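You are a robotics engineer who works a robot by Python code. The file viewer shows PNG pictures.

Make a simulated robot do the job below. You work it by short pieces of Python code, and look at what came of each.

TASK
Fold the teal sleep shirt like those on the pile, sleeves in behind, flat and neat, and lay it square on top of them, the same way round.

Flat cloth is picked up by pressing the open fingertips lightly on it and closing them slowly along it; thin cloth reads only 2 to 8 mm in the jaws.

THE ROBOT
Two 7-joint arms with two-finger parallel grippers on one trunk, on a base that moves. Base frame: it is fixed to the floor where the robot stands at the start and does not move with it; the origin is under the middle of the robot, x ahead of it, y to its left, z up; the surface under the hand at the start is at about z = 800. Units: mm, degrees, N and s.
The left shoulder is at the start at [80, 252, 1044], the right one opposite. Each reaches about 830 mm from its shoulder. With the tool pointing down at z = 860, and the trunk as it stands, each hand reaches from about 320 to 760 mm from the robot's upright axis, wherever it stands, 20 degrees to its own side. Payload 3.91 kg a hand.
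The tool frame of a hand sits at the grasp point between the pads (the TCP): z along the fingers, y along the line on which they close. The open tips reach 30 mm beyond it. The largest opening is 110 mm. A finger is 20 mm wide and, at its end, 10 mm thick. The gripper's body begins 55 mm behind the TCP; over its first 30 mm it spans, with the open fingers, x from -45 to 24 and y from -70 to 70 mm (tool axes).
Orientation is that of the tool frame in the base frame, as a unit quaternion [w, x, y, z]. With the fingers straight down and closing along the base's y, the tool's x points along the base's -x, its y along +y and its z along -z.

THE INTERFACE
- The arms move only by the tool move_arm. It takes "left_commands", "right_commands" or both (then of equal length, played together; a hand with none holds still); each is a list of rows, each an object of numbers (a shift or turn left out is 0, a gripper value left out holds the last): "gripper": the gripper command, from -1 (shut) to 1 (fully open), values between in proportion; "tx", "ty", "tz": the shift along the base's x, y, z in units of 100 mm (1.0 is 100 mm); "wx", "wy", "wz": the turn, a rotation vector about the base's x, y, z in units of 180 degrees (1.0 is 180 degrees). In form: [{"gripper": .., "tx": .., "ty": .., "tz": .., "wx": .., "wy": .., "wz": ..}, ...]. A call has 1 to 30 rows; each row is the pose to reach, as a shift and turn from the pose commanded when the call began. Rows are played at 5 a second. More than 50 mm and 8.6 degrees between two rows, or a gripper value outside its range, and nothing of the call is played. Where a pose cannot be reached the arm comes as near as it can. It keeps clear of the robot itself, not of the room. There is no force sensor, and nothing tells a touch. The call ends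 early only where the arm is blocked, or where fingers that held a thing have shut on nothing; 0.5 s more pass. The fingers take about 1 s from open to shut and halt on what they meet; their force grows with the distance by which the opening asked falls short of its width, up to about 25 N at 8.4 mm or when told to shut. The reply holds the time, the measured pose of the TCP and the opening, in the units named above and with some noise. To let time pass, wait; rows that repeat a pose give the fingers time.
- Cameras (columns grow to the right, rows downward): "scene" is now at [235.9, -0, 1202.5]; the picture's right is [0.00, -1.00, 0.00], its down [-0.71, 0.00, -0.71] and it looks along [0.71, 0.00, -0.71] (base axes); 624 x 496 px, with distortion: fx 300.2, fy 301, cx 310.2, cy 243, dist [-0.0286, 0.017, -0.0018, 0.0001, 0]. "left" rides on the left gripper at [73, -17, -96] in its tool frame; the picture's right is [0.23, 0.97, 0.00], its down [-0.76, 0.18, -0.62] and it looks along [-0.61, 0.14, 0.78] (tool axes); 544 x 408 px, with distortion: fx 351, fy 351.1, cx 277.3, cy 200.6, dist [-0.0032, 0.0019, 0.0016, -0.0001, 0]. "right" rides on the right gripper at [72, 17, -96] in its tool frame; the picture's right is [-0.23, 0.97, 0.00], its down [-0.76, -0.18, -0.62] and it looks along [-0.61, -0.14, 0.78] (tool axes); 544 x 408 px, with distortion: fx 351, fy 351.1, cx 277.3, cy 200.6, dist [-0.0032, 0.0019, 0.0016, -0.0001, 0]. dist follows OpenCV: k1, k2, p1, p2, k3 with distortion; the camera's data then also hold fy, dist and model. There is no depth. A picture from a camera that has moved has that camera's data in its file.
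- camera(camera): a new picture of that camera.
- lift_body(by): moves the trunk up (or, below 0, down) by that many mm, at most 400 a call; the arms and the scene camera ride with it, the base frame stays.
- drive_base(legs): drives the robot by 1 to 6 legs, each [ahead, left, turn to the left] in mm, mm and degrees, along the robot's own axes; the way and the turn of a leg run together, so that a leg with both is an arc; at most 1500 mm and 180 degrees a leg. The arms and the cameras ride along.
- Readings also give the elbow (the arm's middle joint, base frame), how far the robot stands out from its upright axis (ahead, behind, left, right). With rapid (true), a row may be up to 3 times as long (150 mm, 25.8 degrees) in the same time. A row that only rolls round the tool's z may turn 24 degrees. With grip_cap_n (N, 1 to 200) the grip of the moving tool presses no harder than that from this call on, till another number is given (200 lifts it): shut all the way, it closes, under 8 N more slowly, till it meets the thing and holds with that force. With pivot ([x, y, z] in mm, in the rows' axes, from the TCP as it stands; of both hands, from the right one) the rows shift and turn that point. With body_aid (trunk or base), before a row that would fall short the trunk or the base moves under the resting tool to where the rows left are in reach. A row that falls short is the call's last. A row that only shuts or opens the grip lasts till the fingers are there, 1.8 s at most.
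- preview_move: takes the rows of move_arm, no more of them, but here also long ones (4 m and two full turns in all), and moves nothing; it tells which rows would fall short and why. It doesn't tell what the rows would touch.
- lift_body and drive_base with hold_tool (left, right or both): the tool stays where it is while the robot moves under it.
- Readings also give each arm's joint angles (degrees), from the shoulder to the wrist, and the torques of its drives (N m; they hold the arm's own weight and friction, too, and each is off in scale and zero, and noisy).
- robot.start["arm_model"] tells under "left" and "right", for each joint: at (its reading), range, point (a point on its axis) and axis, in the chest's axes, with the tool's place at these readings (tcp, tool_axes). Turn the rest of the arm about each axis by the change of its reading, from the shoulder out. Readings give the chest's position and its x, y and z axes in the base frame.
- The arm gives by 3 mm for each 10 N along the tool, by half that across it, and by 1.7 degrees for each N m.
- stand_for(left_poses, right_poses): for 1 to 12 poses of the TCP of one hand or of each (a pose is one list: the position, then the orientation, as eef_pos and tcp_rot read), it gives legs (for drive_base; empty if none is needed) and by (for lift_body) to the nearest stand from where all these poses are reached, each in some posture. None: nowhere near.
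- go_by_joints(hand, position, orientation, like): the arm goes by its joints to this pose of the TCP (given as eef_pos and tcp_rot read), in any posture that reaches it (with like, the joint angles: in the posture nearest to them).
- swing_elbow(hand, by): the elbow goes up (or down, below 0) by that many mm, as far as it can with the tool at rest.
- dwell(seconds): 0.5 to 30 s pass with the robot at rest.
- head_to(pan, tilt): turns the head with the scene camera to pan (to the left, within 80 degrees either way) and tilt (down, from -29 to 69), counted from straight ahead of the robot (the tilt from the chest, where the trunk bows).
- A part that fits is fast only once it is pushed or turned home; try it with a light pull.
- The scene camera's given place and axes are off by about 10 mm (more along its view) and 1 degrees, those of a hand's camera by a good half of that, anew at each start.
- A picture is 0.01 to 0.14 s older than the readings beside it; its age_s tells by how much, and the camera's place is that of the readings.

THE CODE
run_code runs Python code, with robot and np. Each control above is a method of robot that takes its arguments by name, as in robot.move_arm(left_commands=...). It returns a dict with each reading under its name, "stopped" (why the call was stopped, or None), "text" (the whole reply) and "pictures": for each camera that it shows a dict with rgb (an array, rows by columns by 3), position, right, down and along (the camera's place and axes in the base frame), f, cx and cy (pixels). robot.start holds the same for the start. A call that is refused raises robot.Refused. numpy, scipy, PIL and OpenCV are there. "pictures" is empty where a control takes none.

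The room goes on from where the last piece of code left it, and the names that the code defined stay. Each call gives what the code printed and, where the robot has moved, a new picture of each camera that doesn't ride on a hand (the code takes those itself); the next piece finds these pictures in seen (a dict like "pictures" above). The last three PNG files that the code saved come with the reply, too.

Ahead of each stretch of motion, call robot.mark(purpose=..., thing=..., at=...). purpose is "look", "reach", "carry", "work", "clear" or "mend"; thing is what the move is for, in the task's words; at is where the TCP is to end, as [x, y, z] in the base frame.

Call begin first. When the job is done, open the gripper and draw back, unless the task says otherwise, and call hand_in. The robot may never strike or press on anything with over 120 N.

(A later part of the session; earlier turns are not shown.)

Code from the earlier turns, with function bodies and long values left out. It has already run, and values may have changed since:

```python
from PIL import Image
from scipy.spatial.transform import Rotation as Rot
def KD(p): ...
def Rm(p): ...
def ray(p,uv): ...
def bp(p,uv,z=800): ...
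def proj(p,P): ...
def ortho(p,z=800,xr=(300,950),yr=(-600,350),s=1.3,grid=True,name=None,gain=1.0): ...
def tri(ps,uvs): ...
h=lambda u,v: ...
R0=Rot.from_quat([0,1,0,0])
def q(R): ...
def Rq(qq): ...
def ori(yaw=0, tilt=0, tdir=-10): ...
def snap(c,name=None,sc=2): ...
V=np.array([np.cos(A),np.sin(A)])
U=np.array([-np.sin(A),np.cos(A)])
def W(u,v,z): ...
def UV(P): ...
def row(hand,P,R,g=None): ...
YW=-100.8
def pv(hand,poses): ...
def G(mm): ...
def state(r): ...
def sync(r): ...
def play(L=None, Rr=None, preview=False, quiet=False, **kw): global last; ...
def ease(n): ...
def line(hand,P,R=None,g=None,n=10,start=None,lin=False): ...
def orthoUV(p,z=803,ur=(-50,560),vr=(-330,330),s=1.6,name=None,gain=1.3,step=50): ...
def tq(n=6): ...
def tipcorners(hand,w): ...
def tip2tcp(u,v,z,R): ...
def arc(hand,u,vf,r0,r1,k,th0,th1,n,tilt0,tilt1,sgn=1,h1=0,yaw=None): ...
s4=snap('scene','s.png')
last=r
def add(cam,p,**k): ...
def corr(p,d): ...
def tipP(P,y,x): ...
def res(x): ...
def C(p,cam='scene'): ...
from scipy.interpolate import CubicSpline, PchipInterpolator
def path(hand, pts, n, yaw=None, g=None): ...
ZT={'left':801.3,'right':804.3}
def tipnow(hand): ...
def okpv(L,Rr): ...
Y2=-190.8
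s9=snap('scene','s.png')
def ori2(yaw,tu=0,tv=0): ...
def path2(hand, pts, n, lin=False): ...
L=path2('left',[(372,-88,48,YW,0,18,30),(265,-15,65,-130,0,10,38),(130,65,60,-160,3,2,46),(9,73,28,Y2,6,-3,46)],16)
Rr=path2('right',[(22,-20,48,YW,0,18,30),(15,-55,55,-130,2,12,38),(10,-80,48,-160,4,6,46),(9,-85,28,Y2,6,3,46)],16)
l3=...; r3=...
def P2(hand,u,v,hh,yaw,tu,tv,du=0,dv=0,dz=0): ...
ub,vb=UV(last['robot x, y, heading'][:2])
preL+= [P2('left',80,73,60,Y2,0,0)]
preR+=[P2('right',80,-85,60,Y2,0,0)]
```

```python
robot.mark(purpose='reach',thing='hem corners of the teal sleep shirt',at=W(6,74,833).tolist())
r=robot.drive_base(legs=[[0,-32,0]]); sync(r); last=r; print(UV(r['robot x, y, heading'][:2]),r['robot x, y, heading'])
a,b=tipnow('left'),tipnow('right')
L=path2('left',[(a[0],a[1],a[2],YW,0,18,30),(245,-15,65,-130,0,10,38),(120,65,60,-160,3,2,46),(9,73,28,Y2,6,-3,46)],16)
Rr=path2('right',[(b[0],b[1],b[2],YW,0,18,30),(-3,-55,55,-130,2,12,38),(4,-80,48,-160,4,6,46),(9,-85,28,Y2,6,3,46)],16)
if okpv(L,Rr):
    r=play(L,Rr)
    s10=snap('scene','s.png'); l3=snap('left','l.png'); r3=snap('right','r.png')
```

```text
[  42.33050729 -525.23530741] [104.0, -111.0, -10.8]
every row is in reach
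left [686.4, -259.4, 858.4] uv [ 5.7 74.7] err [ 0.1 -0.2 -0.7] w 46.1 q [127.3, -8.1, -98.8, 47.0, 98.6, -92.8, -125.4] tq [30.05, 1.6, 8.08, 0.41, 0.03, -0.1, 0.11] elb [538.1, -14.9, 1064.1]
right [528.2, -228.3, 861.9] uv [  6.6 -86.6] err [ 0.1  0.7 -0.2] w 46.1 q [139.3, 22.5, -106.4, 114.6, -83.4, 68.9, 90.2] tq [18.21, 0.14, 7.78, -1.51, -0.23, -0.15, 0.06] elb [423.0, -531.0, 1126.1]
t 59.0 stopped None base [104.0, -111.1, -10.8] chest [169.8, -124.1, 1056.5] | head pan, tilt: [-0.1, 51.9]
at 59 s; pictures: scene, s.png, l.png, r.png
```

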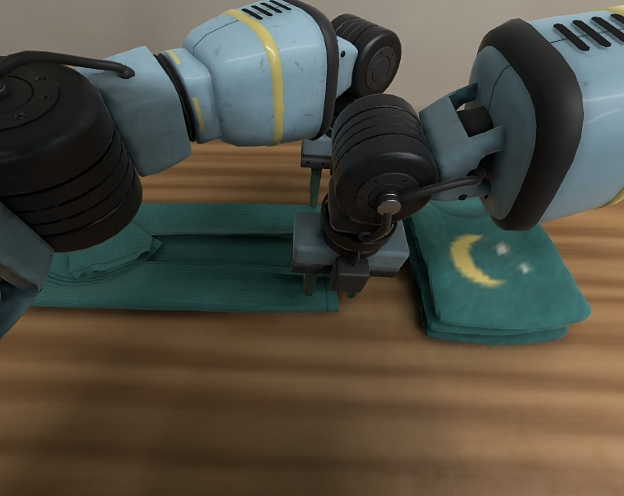

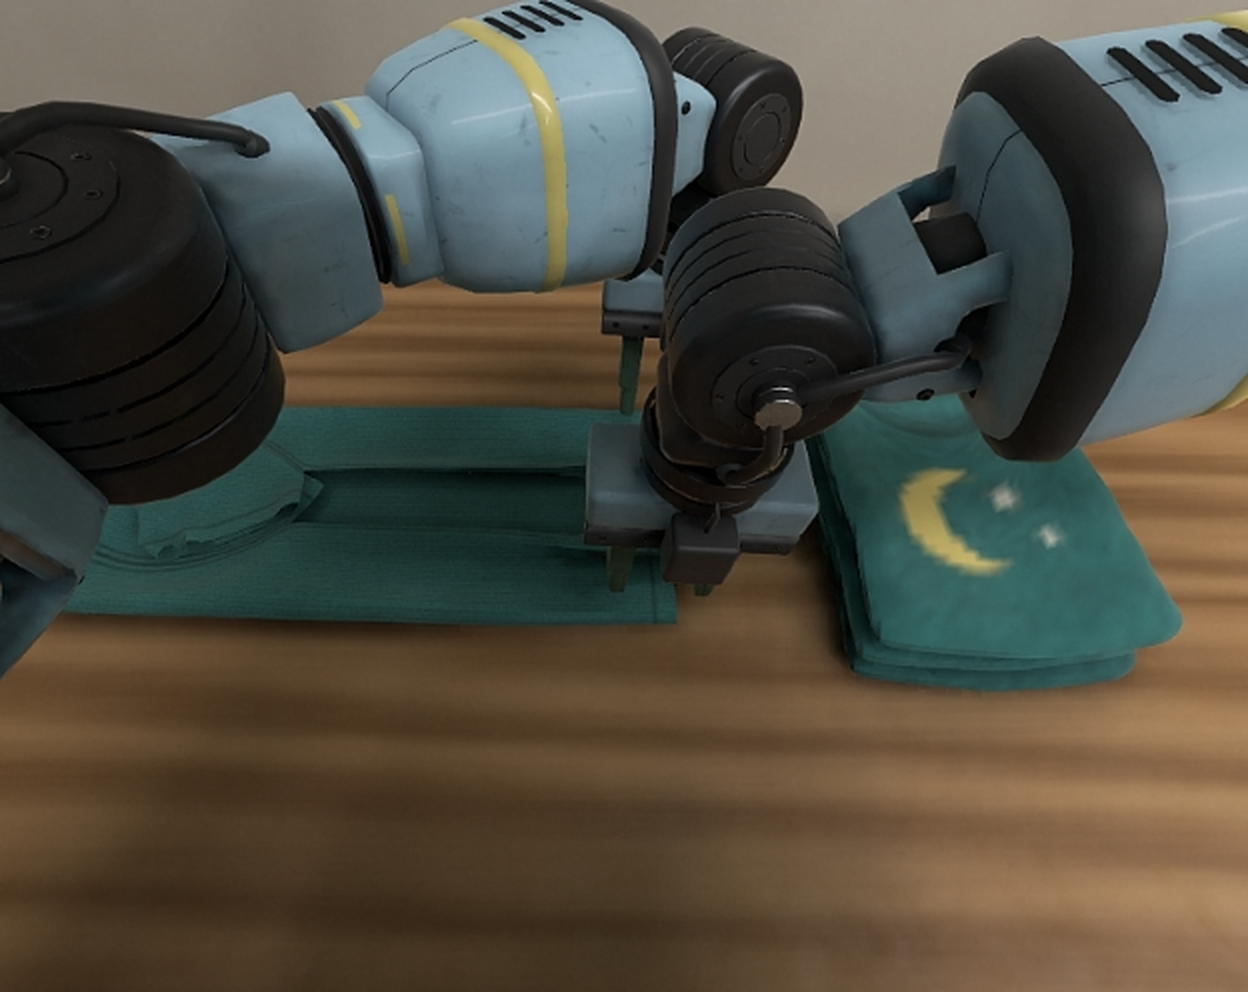

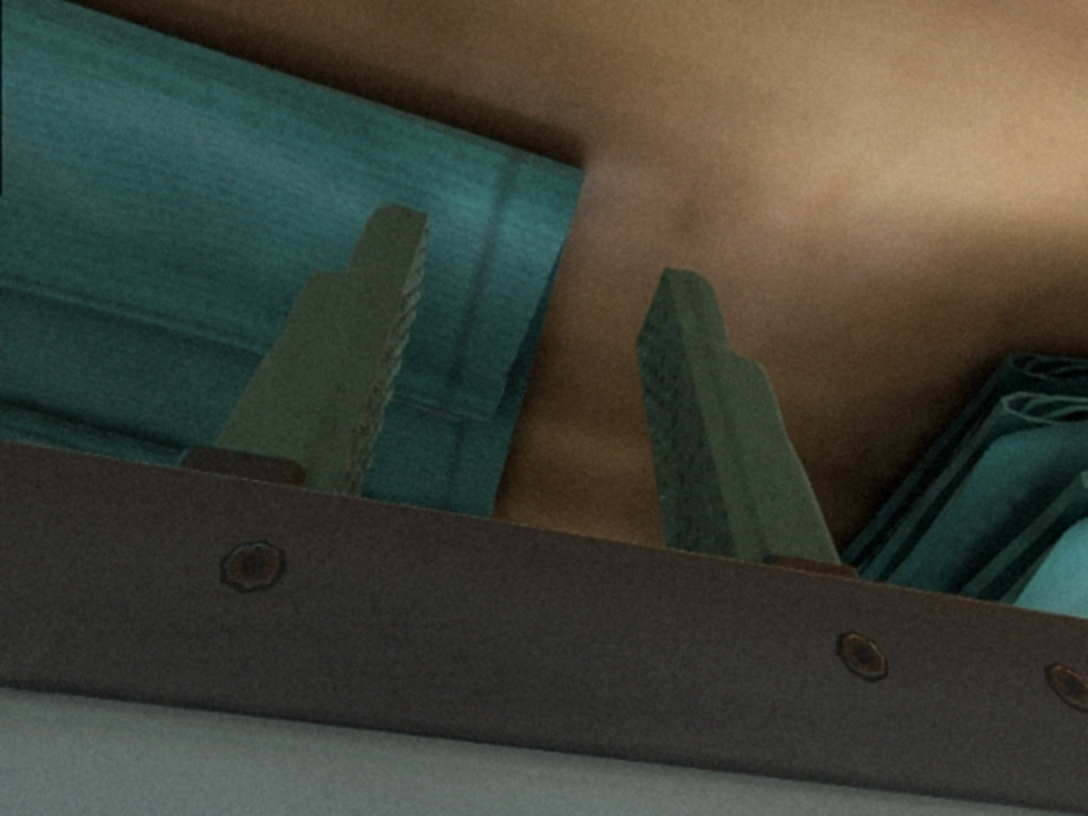

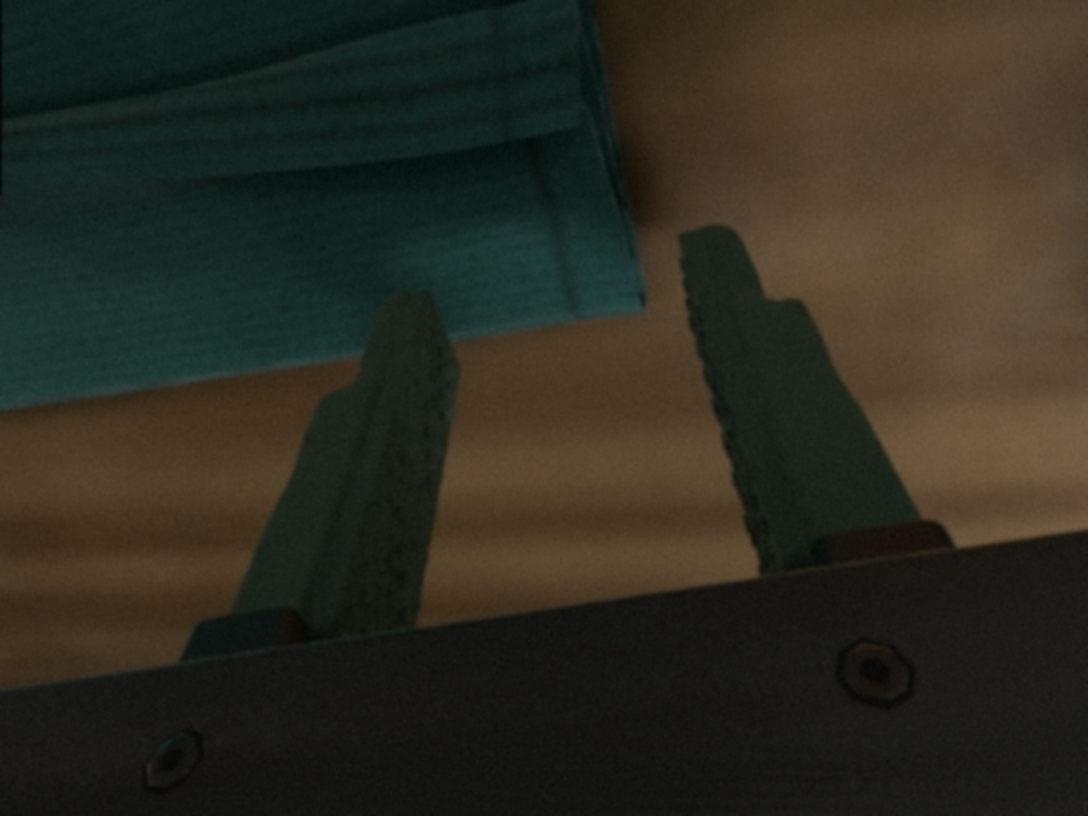

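```python
print(UV(bp(C(l3,'left'),[h(584,170),h(497,420),h(494,515)],808)).round(),UV(bp(C(r3,'right'),[h(645,308),h(598,20)],808)).round())
L=path2('left',[(9,73,28,Y2,6,-3),(10,71,3,Y2,6,-3)],4)
Rr=path2('right',[(9,-85,28,Y2,6,3),(10,-87,3,Y2,6,3)],4)
if okpv(L,Rr): r=play(L,Rr)
l3=snap('left','l.png'); r3=snap('right','r.png')
```

```text
[[  6.  91.]
 [ 11.  11.]
 [  5. -32.]] [[  -3. -101.]
 [  -5.  -40.]]
every row is in reach
left [684.7, -257.5, 833.8] uv [ 7.2 72.6] err [ 0.1  0.4 -0.3] w 46.1 q [126.1, -7.6, -101.3, 48.4, 99.1, -89.9, -124.6] tq [28.68, 0.61, 8.44, 0.33, 0.02, -0.14, 0.16] elb [540.0, -12.0, 1053.8]
right [526.2, -227.3, 837.5] uv [  7.2 -88.7] err [-0.1  0.4  0.4] w 46.1 q [137.2, 21.9, -108.0, 114.9, -86.7, 67.3, 91.6] tq [17.61, 0.86, 7.96, -0.93, -0.13, -0.1, -0.03] elb [428.0, -529.0, 1112.0]
t 60.2 stopped None base [104.0, -111.1, -10.8] chest [169.7, -124.1, 1055.3] | head pan, tilt: [-0.1, 51.9]
at 60 s; pictures: scene, l.png, r.png
```

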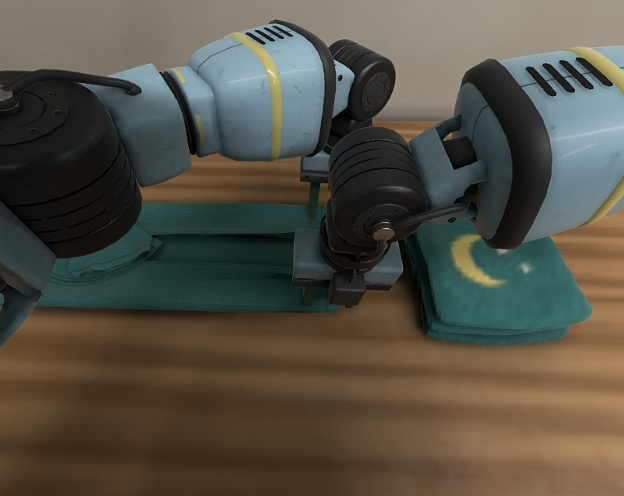

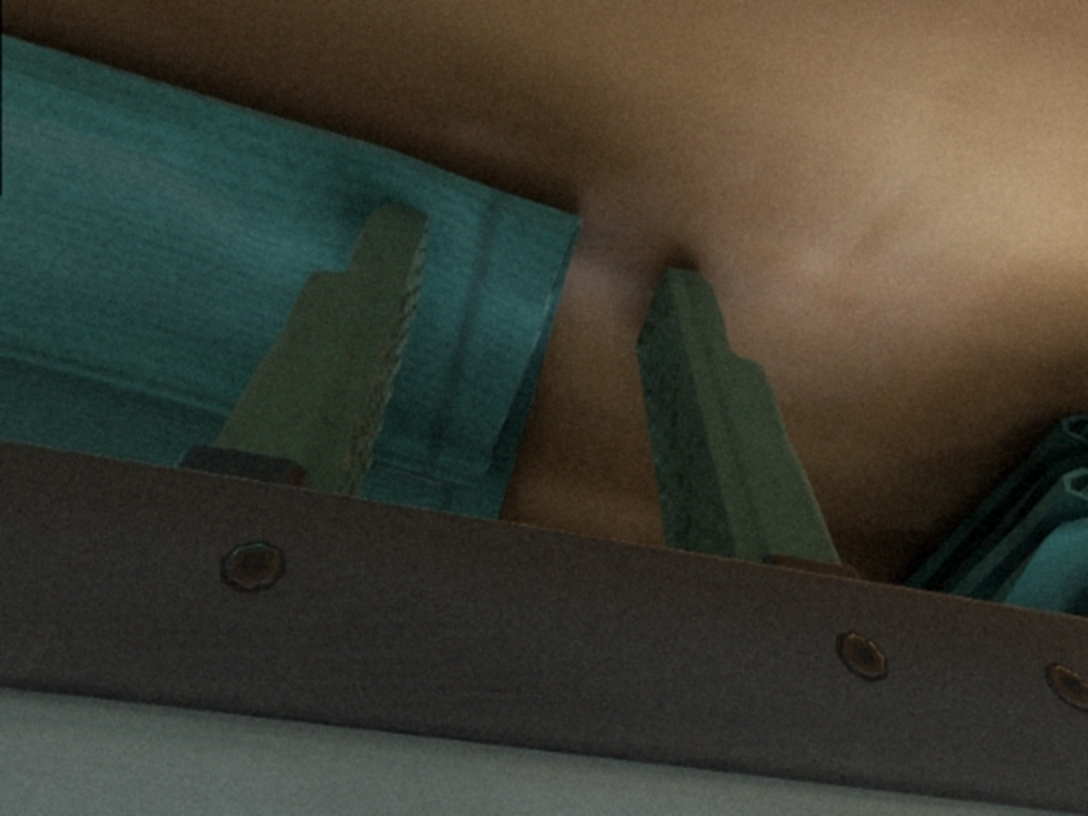

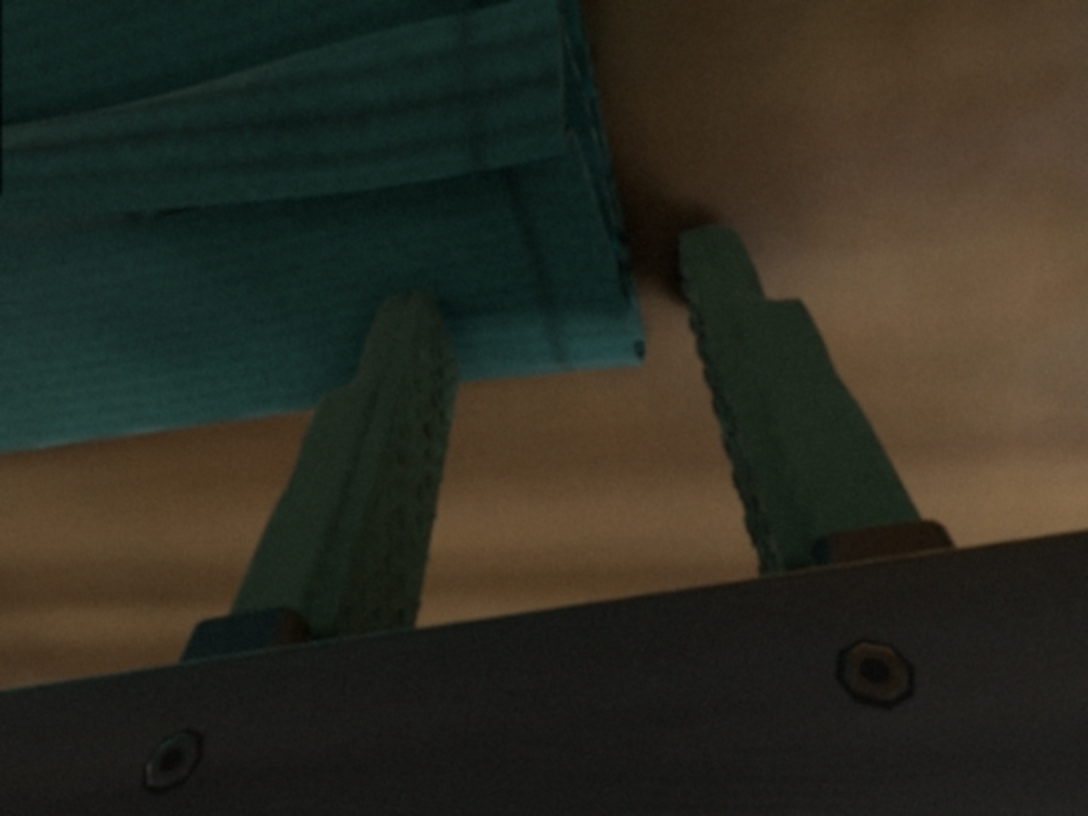

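```python
r=play([P2('left',10,71,0.3,Y2,6,-3)],[P2('right',10,-87,0.8,Y2,6,3)])
```

```text
left [684.4, -257.6, 832.4] uv [ 7.1 72.4] err [-0.2  0.3  1. ] w 46.1 q [125.9, -7.6, -101.3, 48.4, 99.0, -89.8, -124.5] tq [26.24, 1.47, 7.74, 0.68, 0.08, 0.03, 0.11] elb [540.3, -11.8, 1053.0]
right [526.0, -227.3, 835.6] uv [  7.2 -88.9] err [-0.3  0.4  0.7] w 46.1 q [136.9, 21.9, -108.2, 114.9, -87.0, 67.2, 91.6] tq [17.18, -0.11, 7.49, -1.65, -0.13, -0.13, 0.06] elb [428.1, -529.1, 1109.9]
t 60.8 stopped None base [104.0, -111.1, -10.8] chest [169.5, -124.0, 1055.4] | head pan, tilt: [-0.1, 51.9]
at 61 s; pictures: scene
```

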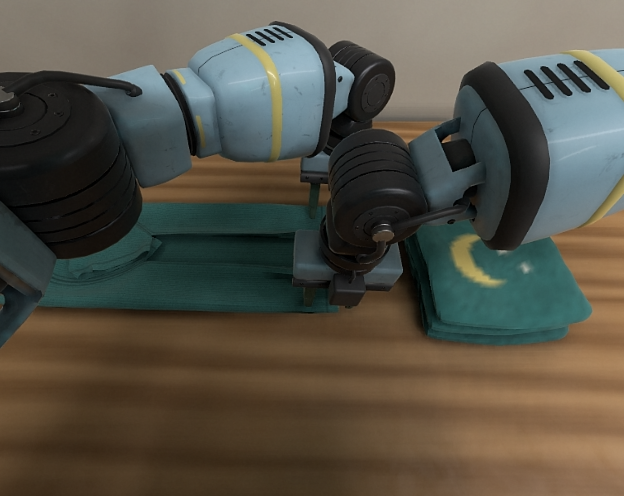

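```python
L=path2('left',[(10,71,-0.6,Y2,6,-3,46),(31,71,-2.3,Y2,6,-3,0)],8,lin=True)
Rr=path2('right',[(10,-87,-0.5,Y2,6,3,46),(31,-87,-2.1,Y2,6,3,0)],8,lin=True)
L+=[L[-1]]*2; Rr+=[Rr[-1]]*2
r=play(L,Rr)
l3=snap('left','l.png'); r3=snap('right','r.png')
```

```text
left [687.3, -237.9, 832.1] uv [27.  71.5] err [-1.2 -0.7  3.3] w 6.4 q [126.2, -3.2, -101.1, 54.5, 98.1, -89.0, -122.8] tq [24.99, 2.45, 6.4, -0.04, -0.06, -0.22, 0.06] elb [549.1, 11.9, 1054.9]
right [529.8, -207.0, 834.5] uv [ 27.8 -89. ] err [-0.4  0.   2.5] w 5.8 q [136.2, 18.6, -107.4, 112.6, -87.2, 67.1, 92.8] tq [15.82, -0.85, 6.53, -1.13, -0.05, -0.24, 0.09] elb [437.9, -511.1, 1108.0]
t 63.0 stopped None base [104.0, -111.1, -10.8] chest [169.4, -124.1, 1055.1] | head pan, tilt: [-0.1, 51.9]
at 63 s; pictures: scene, l.png, r.png
```

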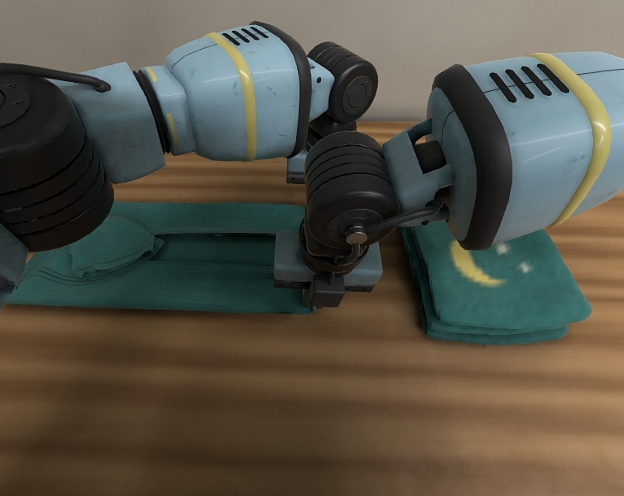

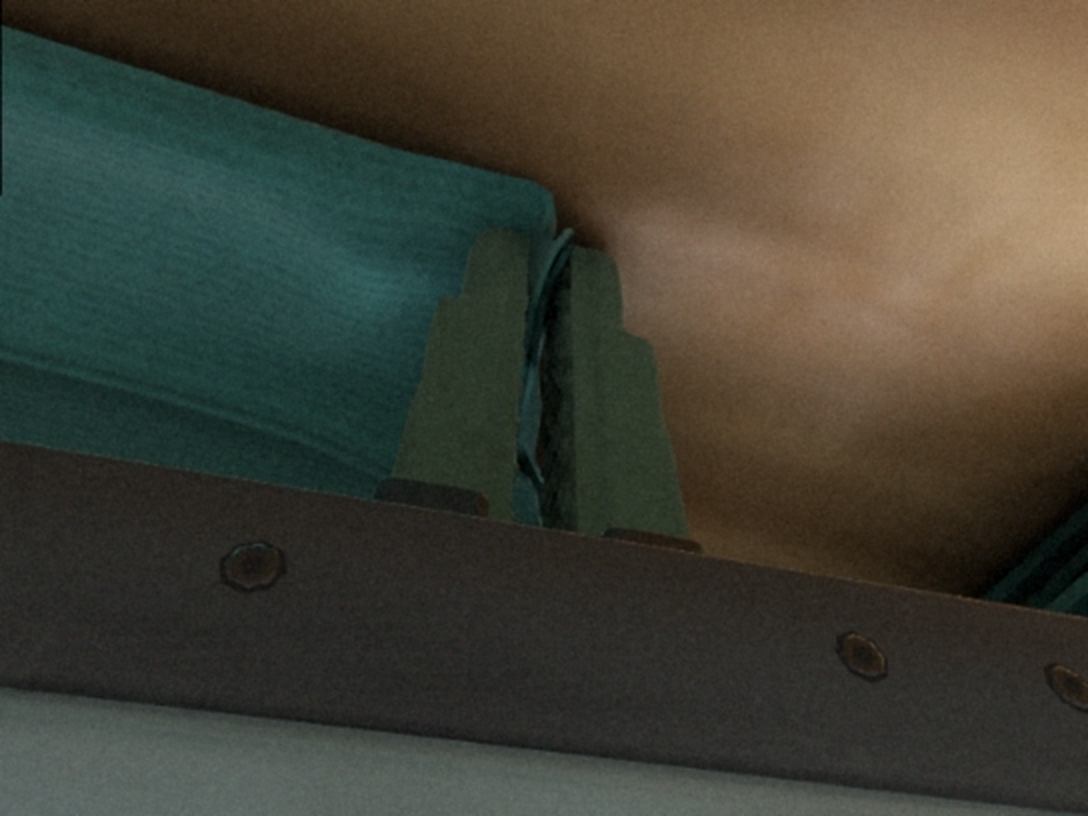

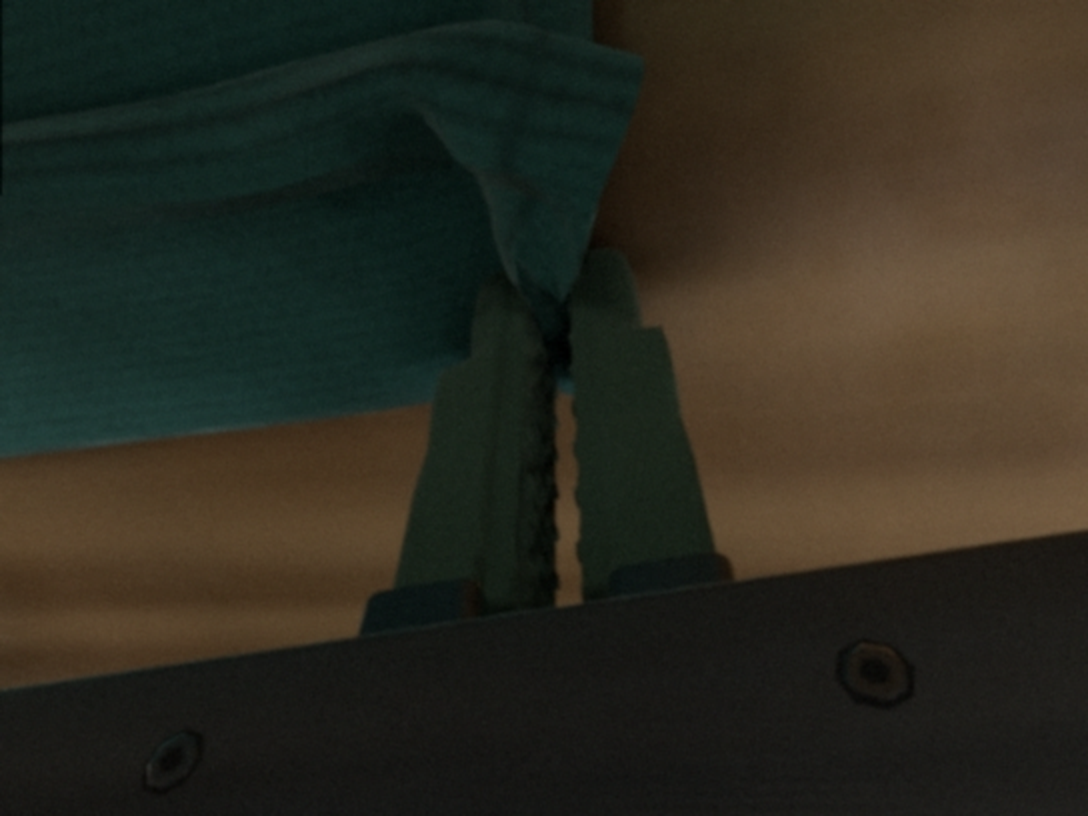

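```python
robot.mark(purpose='work',thing='fold the hem of the teal sleep shirt up to its shoulders',at=W(464,72,854).tolist())
L=path2('left',[(31,71,-2.3,Y2,6,-3),(44,71,36,Y2,5,-3),(84,71,88,Y2,4,-3),(137,71,140,Y2,2,-3),(190,71,184,Y2,0,-3)],14)
Rr=path2('right',[(31,-87,-2.1,Y2,6,3),(42,-87,32,Y2,5,3),(80,-87,82,Y2,4,3),(131,-87,132,Y2,2,3),(183,-87,174,Y2,0,3)],14)
if okpv(L,Rr):
    r=play(L,Rr)
    s10=snap('scene','s.png'); l3=snap('left','l.png'); r3=snap('right','r.png')
```

```text
right hand would fall short: row 14 (row 14: the arm would meet the robot's body; short by 6.0 mm and 0.0 degrees; the last pose is in reach with the trunk moved by 150.0 mm; with body_aid the robot looks for a place from which the rows are in reach)
at 63 s; pictures: scene
```

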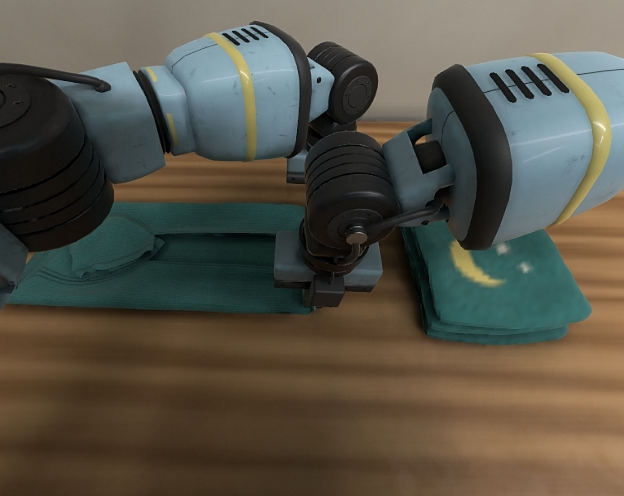

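```python
ub,vb=UV(last['robot x, y, heading'][:2])
def okq(L,Rr):
    t=robot.preview_move(left_commands=[row('left',*x) for x in L],right_commands=[row('right',*x) for x in Rr])['text']; return 'short' not in t
for hh in (200,170,130,90,30,-70):
    o=[]
    for d in (-100,-80,-60,-40,-20,120,140,160,180,200):
        ok=okq([P2('left',ub+40,71,hh,Y2,0,-3),P2('left',ub+d,71,hh,Y2,0,-3)],[P2('right',ub+40,-87,hh,Y2,0,3),P2('right',ub+d,-87,hh,Y2,0,3)])
        if ok:o.append(d)
    print(hh,o)
```

```text
200 [-40, -20, 120]
170 [-40, -20, 120]
130 [-60, -40, -20, 120, 140]
90 [-60, -40, -20, 120, 140]
30 [-80, -60, -40, -20, 120, 140, 160]
-70 [-80, -60, -40, -20, 120, 140, 160]
at 63 s; pictures: scene
```

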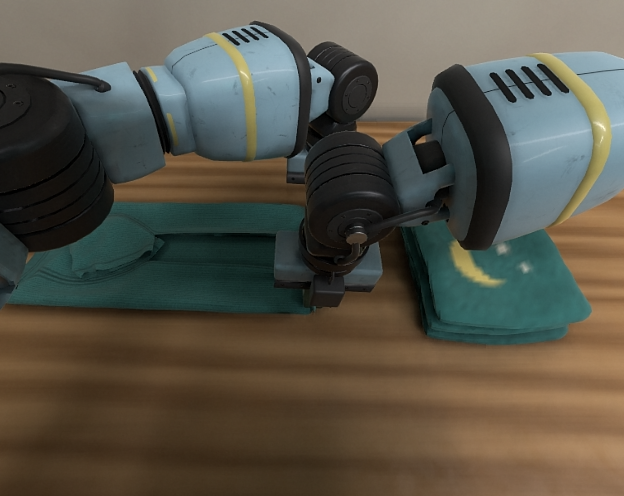

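```python
L=path2('left',[(31,71,-2.3,Y2,6,-3),(43,71,34,Y2,5,-3),(80,71,83,Y2,4,-3),(128,71,131,Y2,2,-3),(176,71,173,Y2,0,-3)],13)
Rr=path2('right',[(31,-87,-2.1,Y2,6,3),(41,-87,31,Y2,5,3),(76,-87,77,Y2,4,3),(122,-87,123,Y2,2,3),(168,-87,163,Y2,0,3)],13)
if okpv(L,Rr):
    r=play(L,Rr)
    s10=snap('scene','s.png'); l3=snap('left','l.png'); r3=snap('right','r.png')
```

```text
every row is in reach
left [715.6, -91.4, 1004.0] uv [176.2  71.9] err [-0.7  0.3 -0.3] w 6.1 q [141.1, 21.3, -93.4, 70.5, 106.9, -100.6, -129.7] tq [27.82, 1.38, 10.49, -0.37, 0.21, -0.09, 0.1] elb [551.1, 155.0, 1141.0]
right [556.3, -69.0, 997.4] uv [168.3 -88.8] err [-0.2  0.4  0.1] w 5.5 q [148.9, -7.4, -93.5, 79.9, -66.9, 87.7, 86.1] tq [17.04, 4.05, 7.24, -3.29, -0.02, 0.14, -0.01] elb [443.1, -358.1, 1184.0]
t 66.3 stopped None base [104.0, -111.1, -10.8] chest [169.8, -124.1, 1055.8] | head pan, tilt: [-0.1, 51.9]
at 67 s; pictures: scene, s.png, l.png, r.png
```

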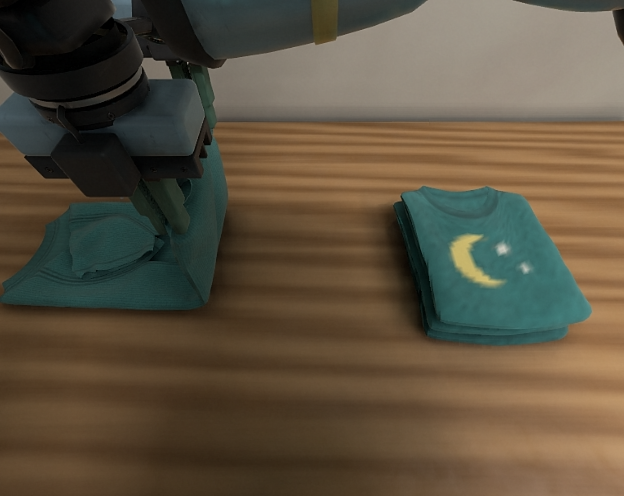

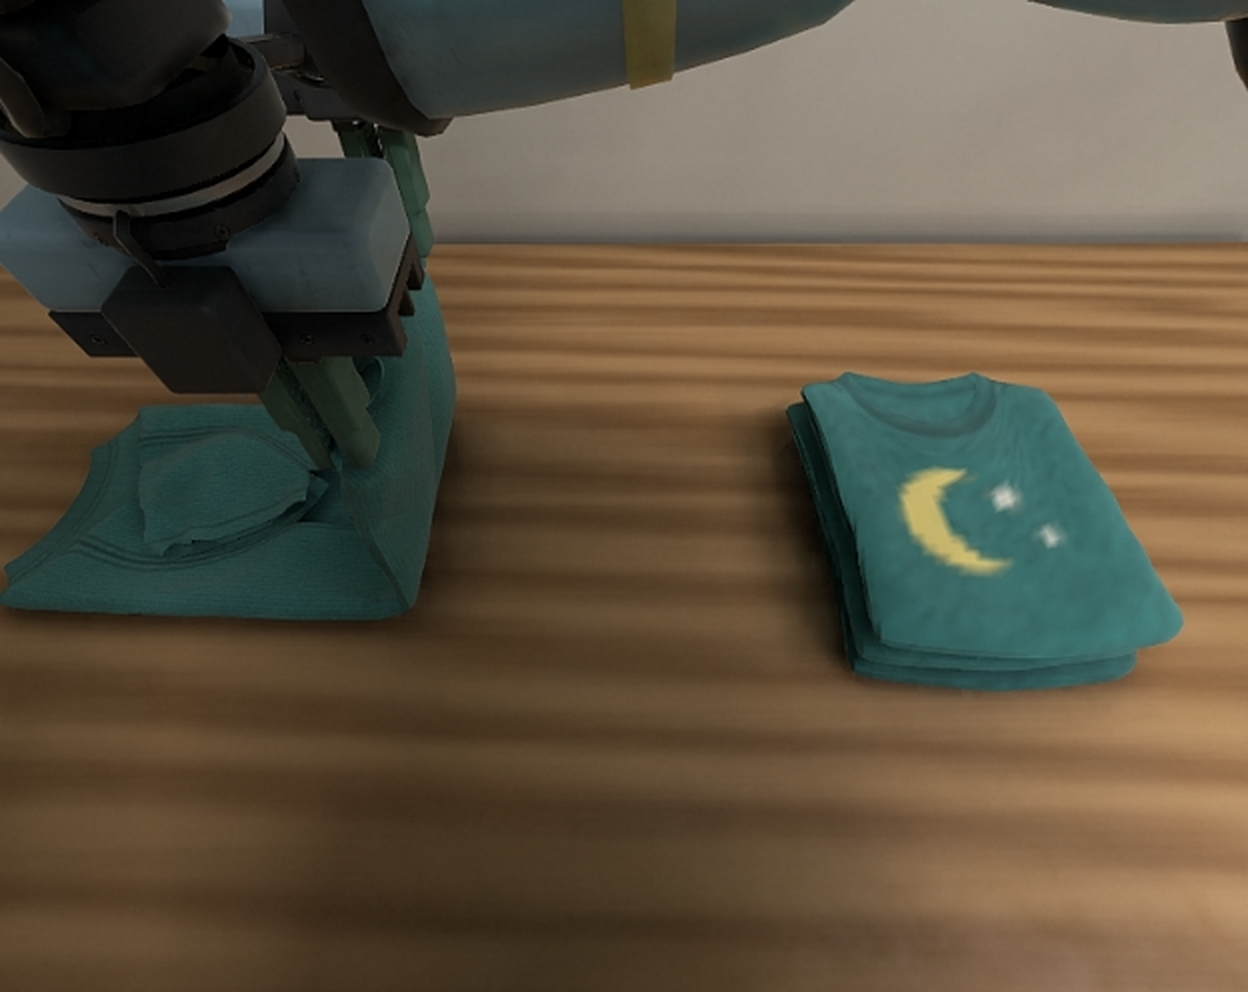

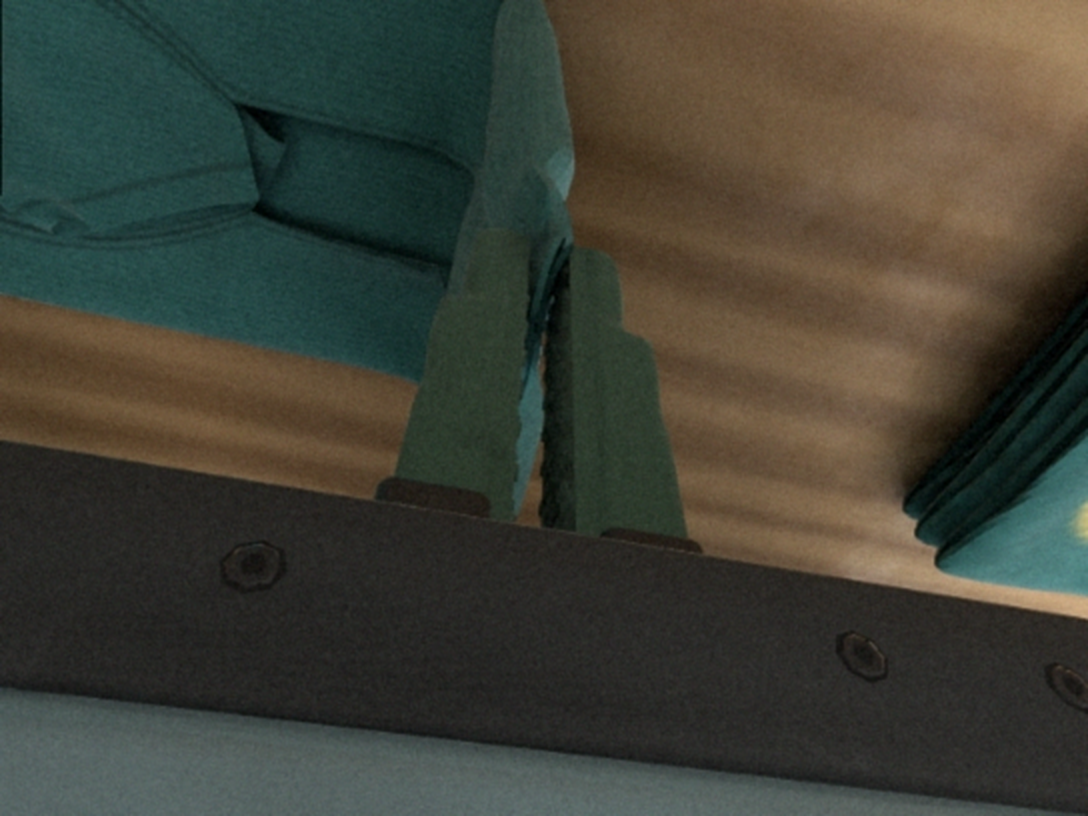

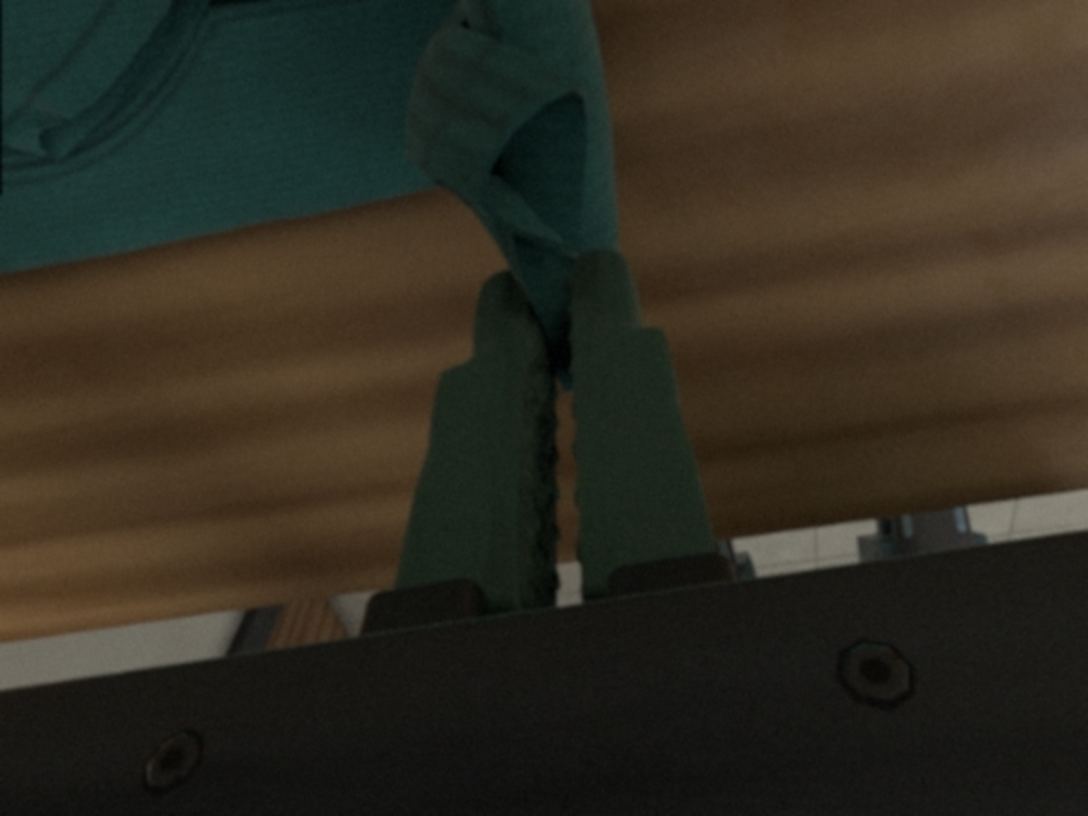

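```python
pc=C(r3,'right')
for uv in [(245,610),(282,605),(330,598),(225,655),(350,635),(870,535),(960,510),(735,545)]:
    print(uv,[np.r_[UV(bp(pc,h(*uv),z)[0]).round(),z] for z in (750,450,0)])
Image.fromarray(np.clip(r3['rgb'][240:360]*2.5,0,255).astype(np.uint8)).resize((1632,360),Image.LANCZOS).save('z.png')
```

```text
(245, 610) [array([ 487., -397.,  750.]), array([ 779., -726.,  450.]), array([ 1218., -1219.,     0.])]
(282, 605) [array([ 457., -398.,  750.]), array([ 722., -727.,  450.]), array([ 1121., -1222.,     0.])]
(330, 598) [array([ 418., -398.,  750.]), array([ 649., -728.,  450.]), array([  996., -1223.,     0.])]
(225, 655) [array([ 530., -445.,  750.]), array([ 860., -817.,  450.]), array([ 1355., -1375.,     0.])]
(350, 635) [array([ 421., -443.,  750.]), array([ 654., -812.,  450.]), array([ 1005., -1366.,     0.])]
(870, 535) [array([  27., -416.,  750.]), array([ -85., -762.,  450.]), array([ -254., -1280.,     0.])]
(960, 510) [array([ -31., -404.,  750.]), array([-194., -740.,  450.]), array([ -438., -1243.,     0.])]
(735, 545) [array([ 118., -406.,  750.]), array([  86., -743.,  450.]), array([   38., -1248.,     0.])]
at 67 s; pictures: z.png
```

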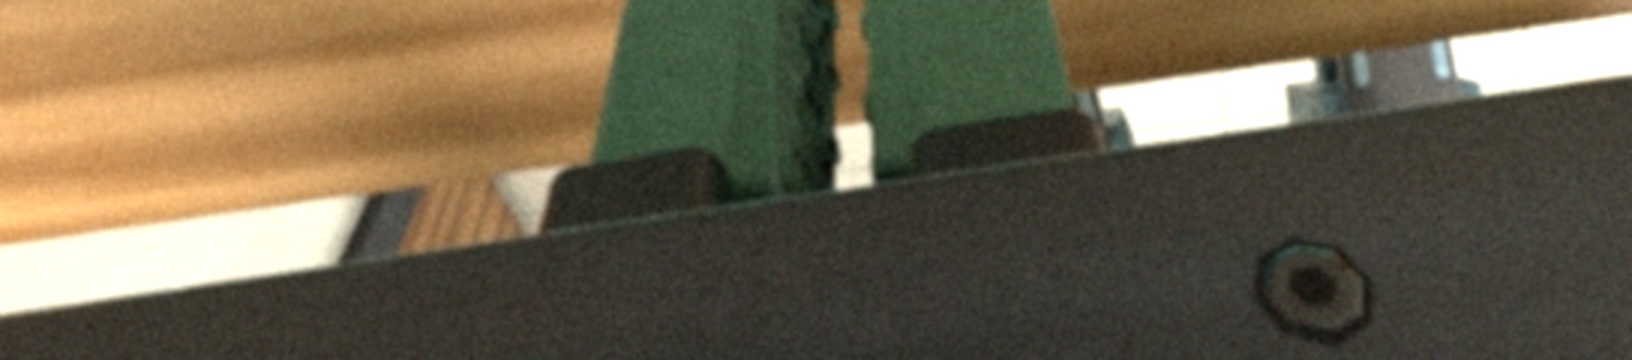

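```python
rA=r3
r=robot.drive_base(legs=[[0,173,0]],hold_tool='both'); last=r; state(r); print(UV(r['robot x, y, heading'][:2])); sync(r)
L=path2('left',[(176,71,173,Y2,0,-3),(215,71,203,Y2,0,-3),(255,71,212,Y2,-1,-3),(303,71,182,Y2,-3,-3),(350,71,140,Y2,-5,-3)],11)
Rr=path2('right',[(168,-87,163,Y2,0,3),(206,-87,193,Y2,0,3),(244,-87,202,Y2,-1,3),(289,-87,175,Y2,-3,3),(334,-87,136,Y2,-5,3)],11)
if not r['stopped'] and okpv(L,Rr):
    r=play(L,Rr)
s10=snap('scene','s.png'); l3=snap('left','l.png'); r3=snap('right','r.png')
```

```text
left [715.4, -93.5, 1004.3] uv [174.1  72.1] err [-0.9 -1.8  0. ] w 6.1 q [139.3, -7.5, -90.5, 43.1, 105.3, -101.5, -127.8] tq [27.82, 3.89, 7.68, -0.09, 0.14, -0.11, 0.08] elb [559.1, 159.0, 1134.9]
right [556.4, -70.6, 996.9] uv [166.8 -88.4] err [-0.1 -1.2 -0.4] w 5.5 q [149.9, 22.3, -94.8, 108.4, -68.0, 87.3, 84.5] tq [16.85, 0.67, 7.9, -3.05, -0.12, -0.05, 0.03] elb [434.1, -356.1, 1187.0]
t 70.7 stopped None base [139.7, 54.6, -10.5] chest [201.6, 44.3, 1056.3] | head pan, tilt: [-0.1, 51.9]
[ 211.68678894 -521.19799826]
every row is in reach
left [749.2, 82.3, 971.3] uv [353.1  72.3] err [-0.2  0.5  0.2] w 6.1 q [135.0, 25.4, -88.7, 74.6, 104.1, -97.1, -129.3] tq [28.58, 0.25, 11.1, -0.04, 0.2, -0.14, 0.09] elb [588.0, 346.0, 1109.0]
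right [588.0, 97.0, 970.5] uv [337.3 -88.8] err [-0.1  0.8  0.4] w 5.5 q [138.7, -9.8, -86.6, 78.8, -78.6, 98.7, 89.3] tq [16.9, 3.5, 8.0, -2.13, -0.17, 0.14, 0.02] elb [493.0, -179.1, 1132.2]
t 74.1 stopped None base [139.8, 54.7, -10.5] chest [201.5, 44.6, 1055.6] | head pan, tilt: [-0.1, 51.9]
at 75 s; pictures: scene, s.png, l.png, r.png
```

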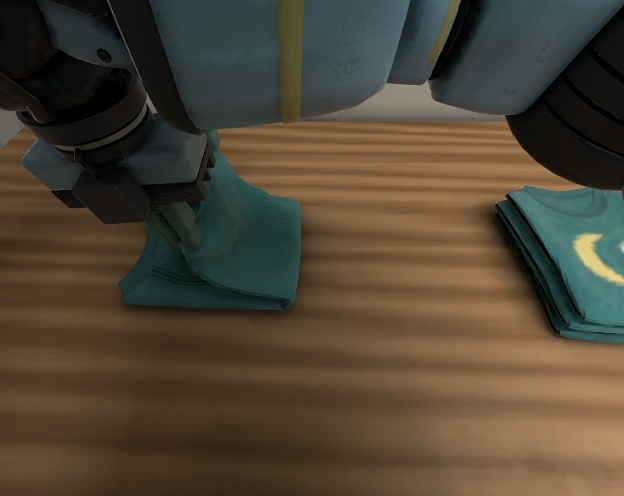

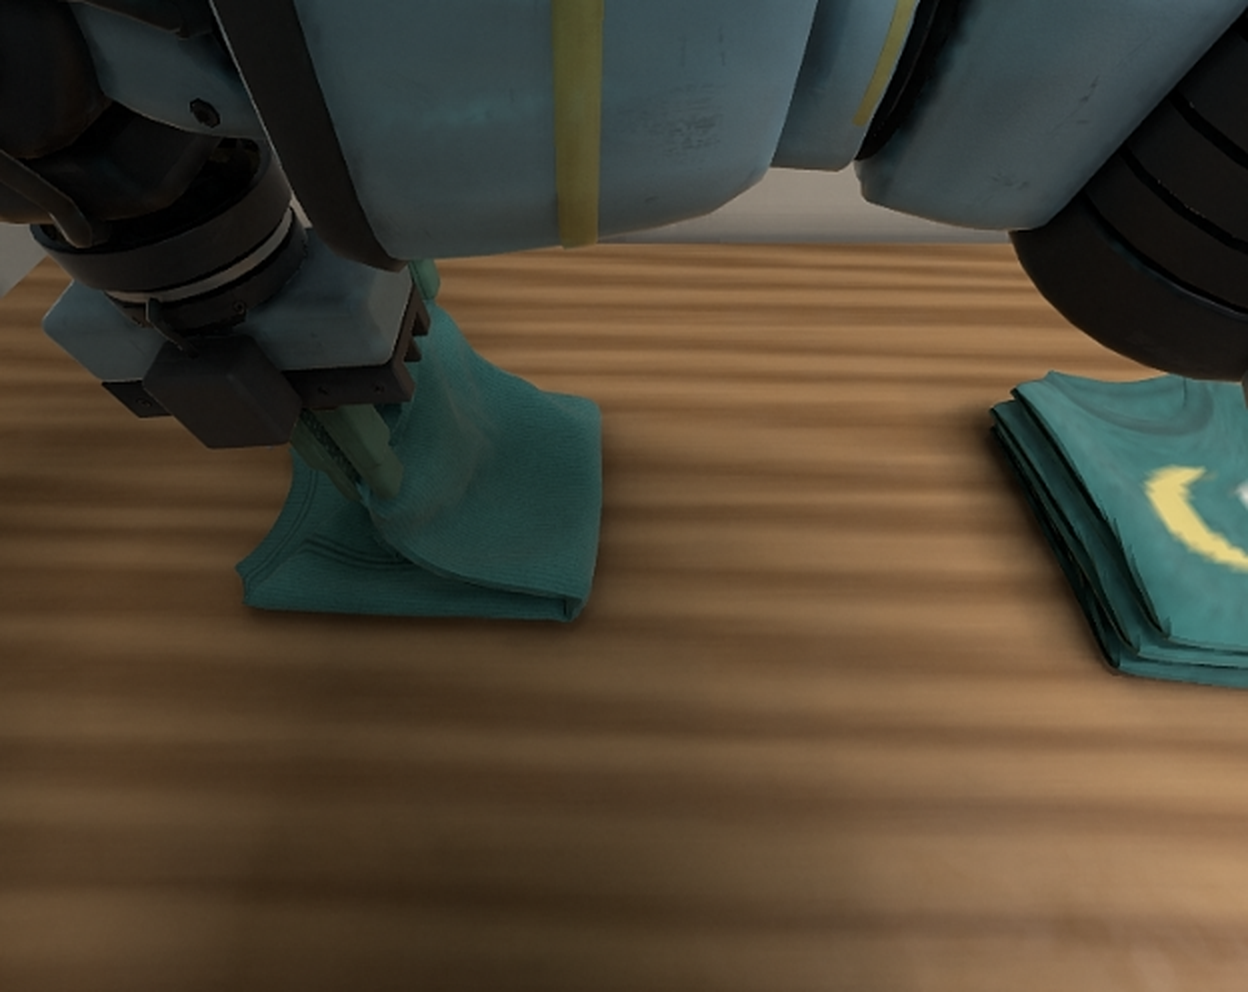

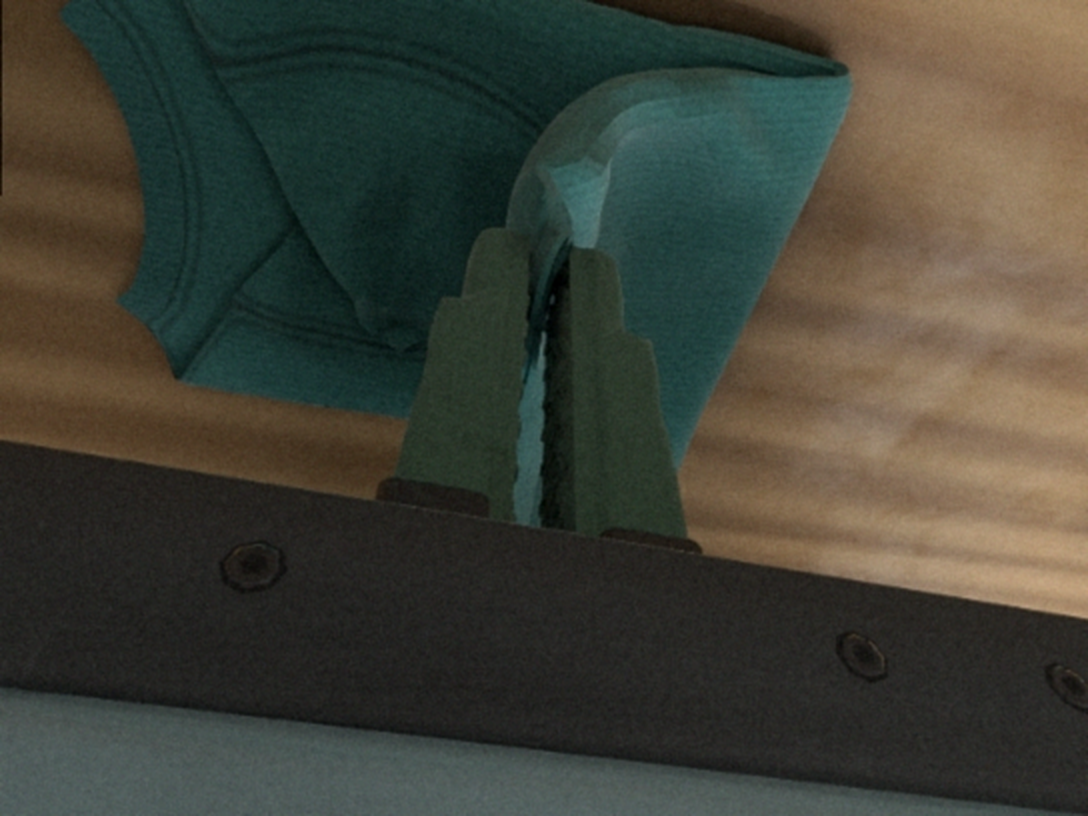

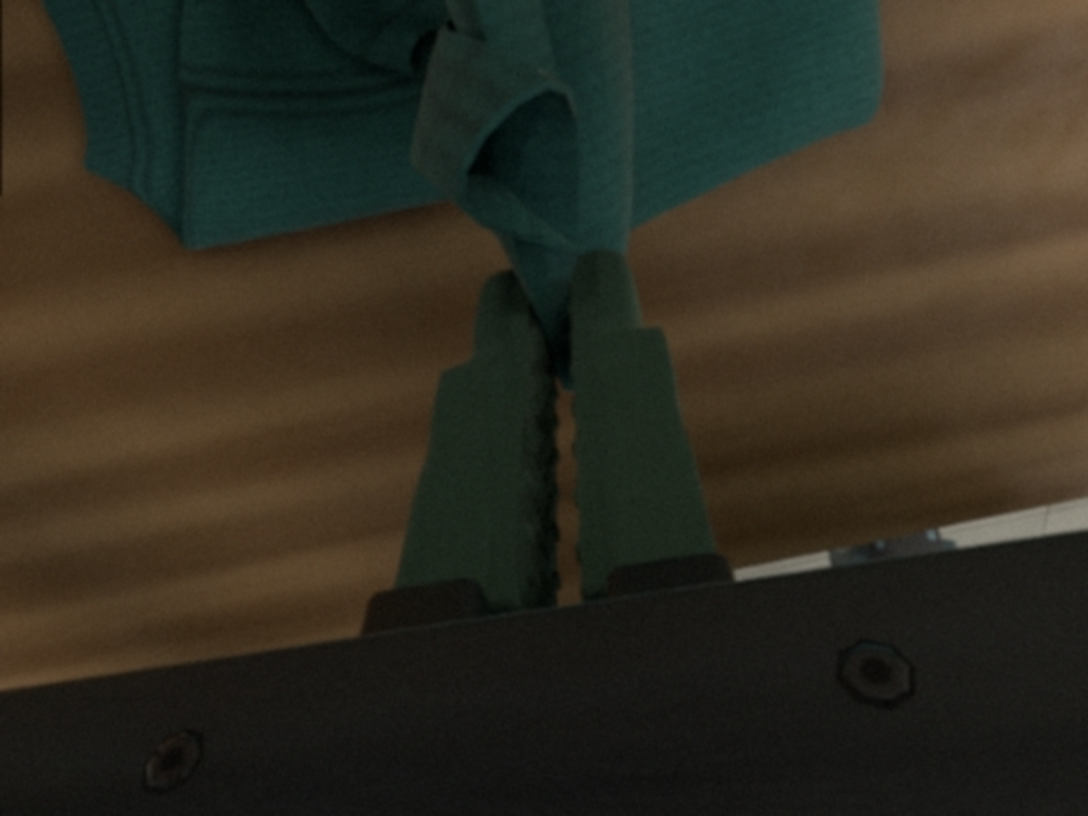

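```python
print(UV(bp(C(s4),[h(97,800),h(140,800),h(0,990),h(62,990)],0)).round())
print(UV(bp(C(s10),[h(585,600),h(600,410),h(570,622)],815)).round(), UV(bp(C(l3,'left'),[h(850,75),h(680,465)],818)).round(), UV(bp(C(r3,'right'),[h(878,118),h(878,5)],818)).round())
print('collar',UV(bp(C(s10),[h(236,568),h(247,605)],805)).round(),UV(bp(C(l3,'left'),[h(60,15),h(118,298)],805)).round(),UV(bp(C(r3,'right'),[h(87,167)],805)).round())
orthoUV(C(s10),815,(150,560),(-200,230),2.2,name='o.png',gain=1.8);
```

```text
[[1102. -221.]
 [1025. -220.]
 [1101. -474.]
 [1010. -477.]]
[[ 234.  -94.]
 [ 227.   89.]
 [ 244. -110.]] [[ 239.   97.]
 [ 228. -108.]] [[ 217. -108.]
 [ 218.  -72.]]
collar [[495. -62.]
 [475. -92.]] [[501.  56.]
 [503. -57.]] [[488. -57.]]
at 75 s; pictures: o.png
```

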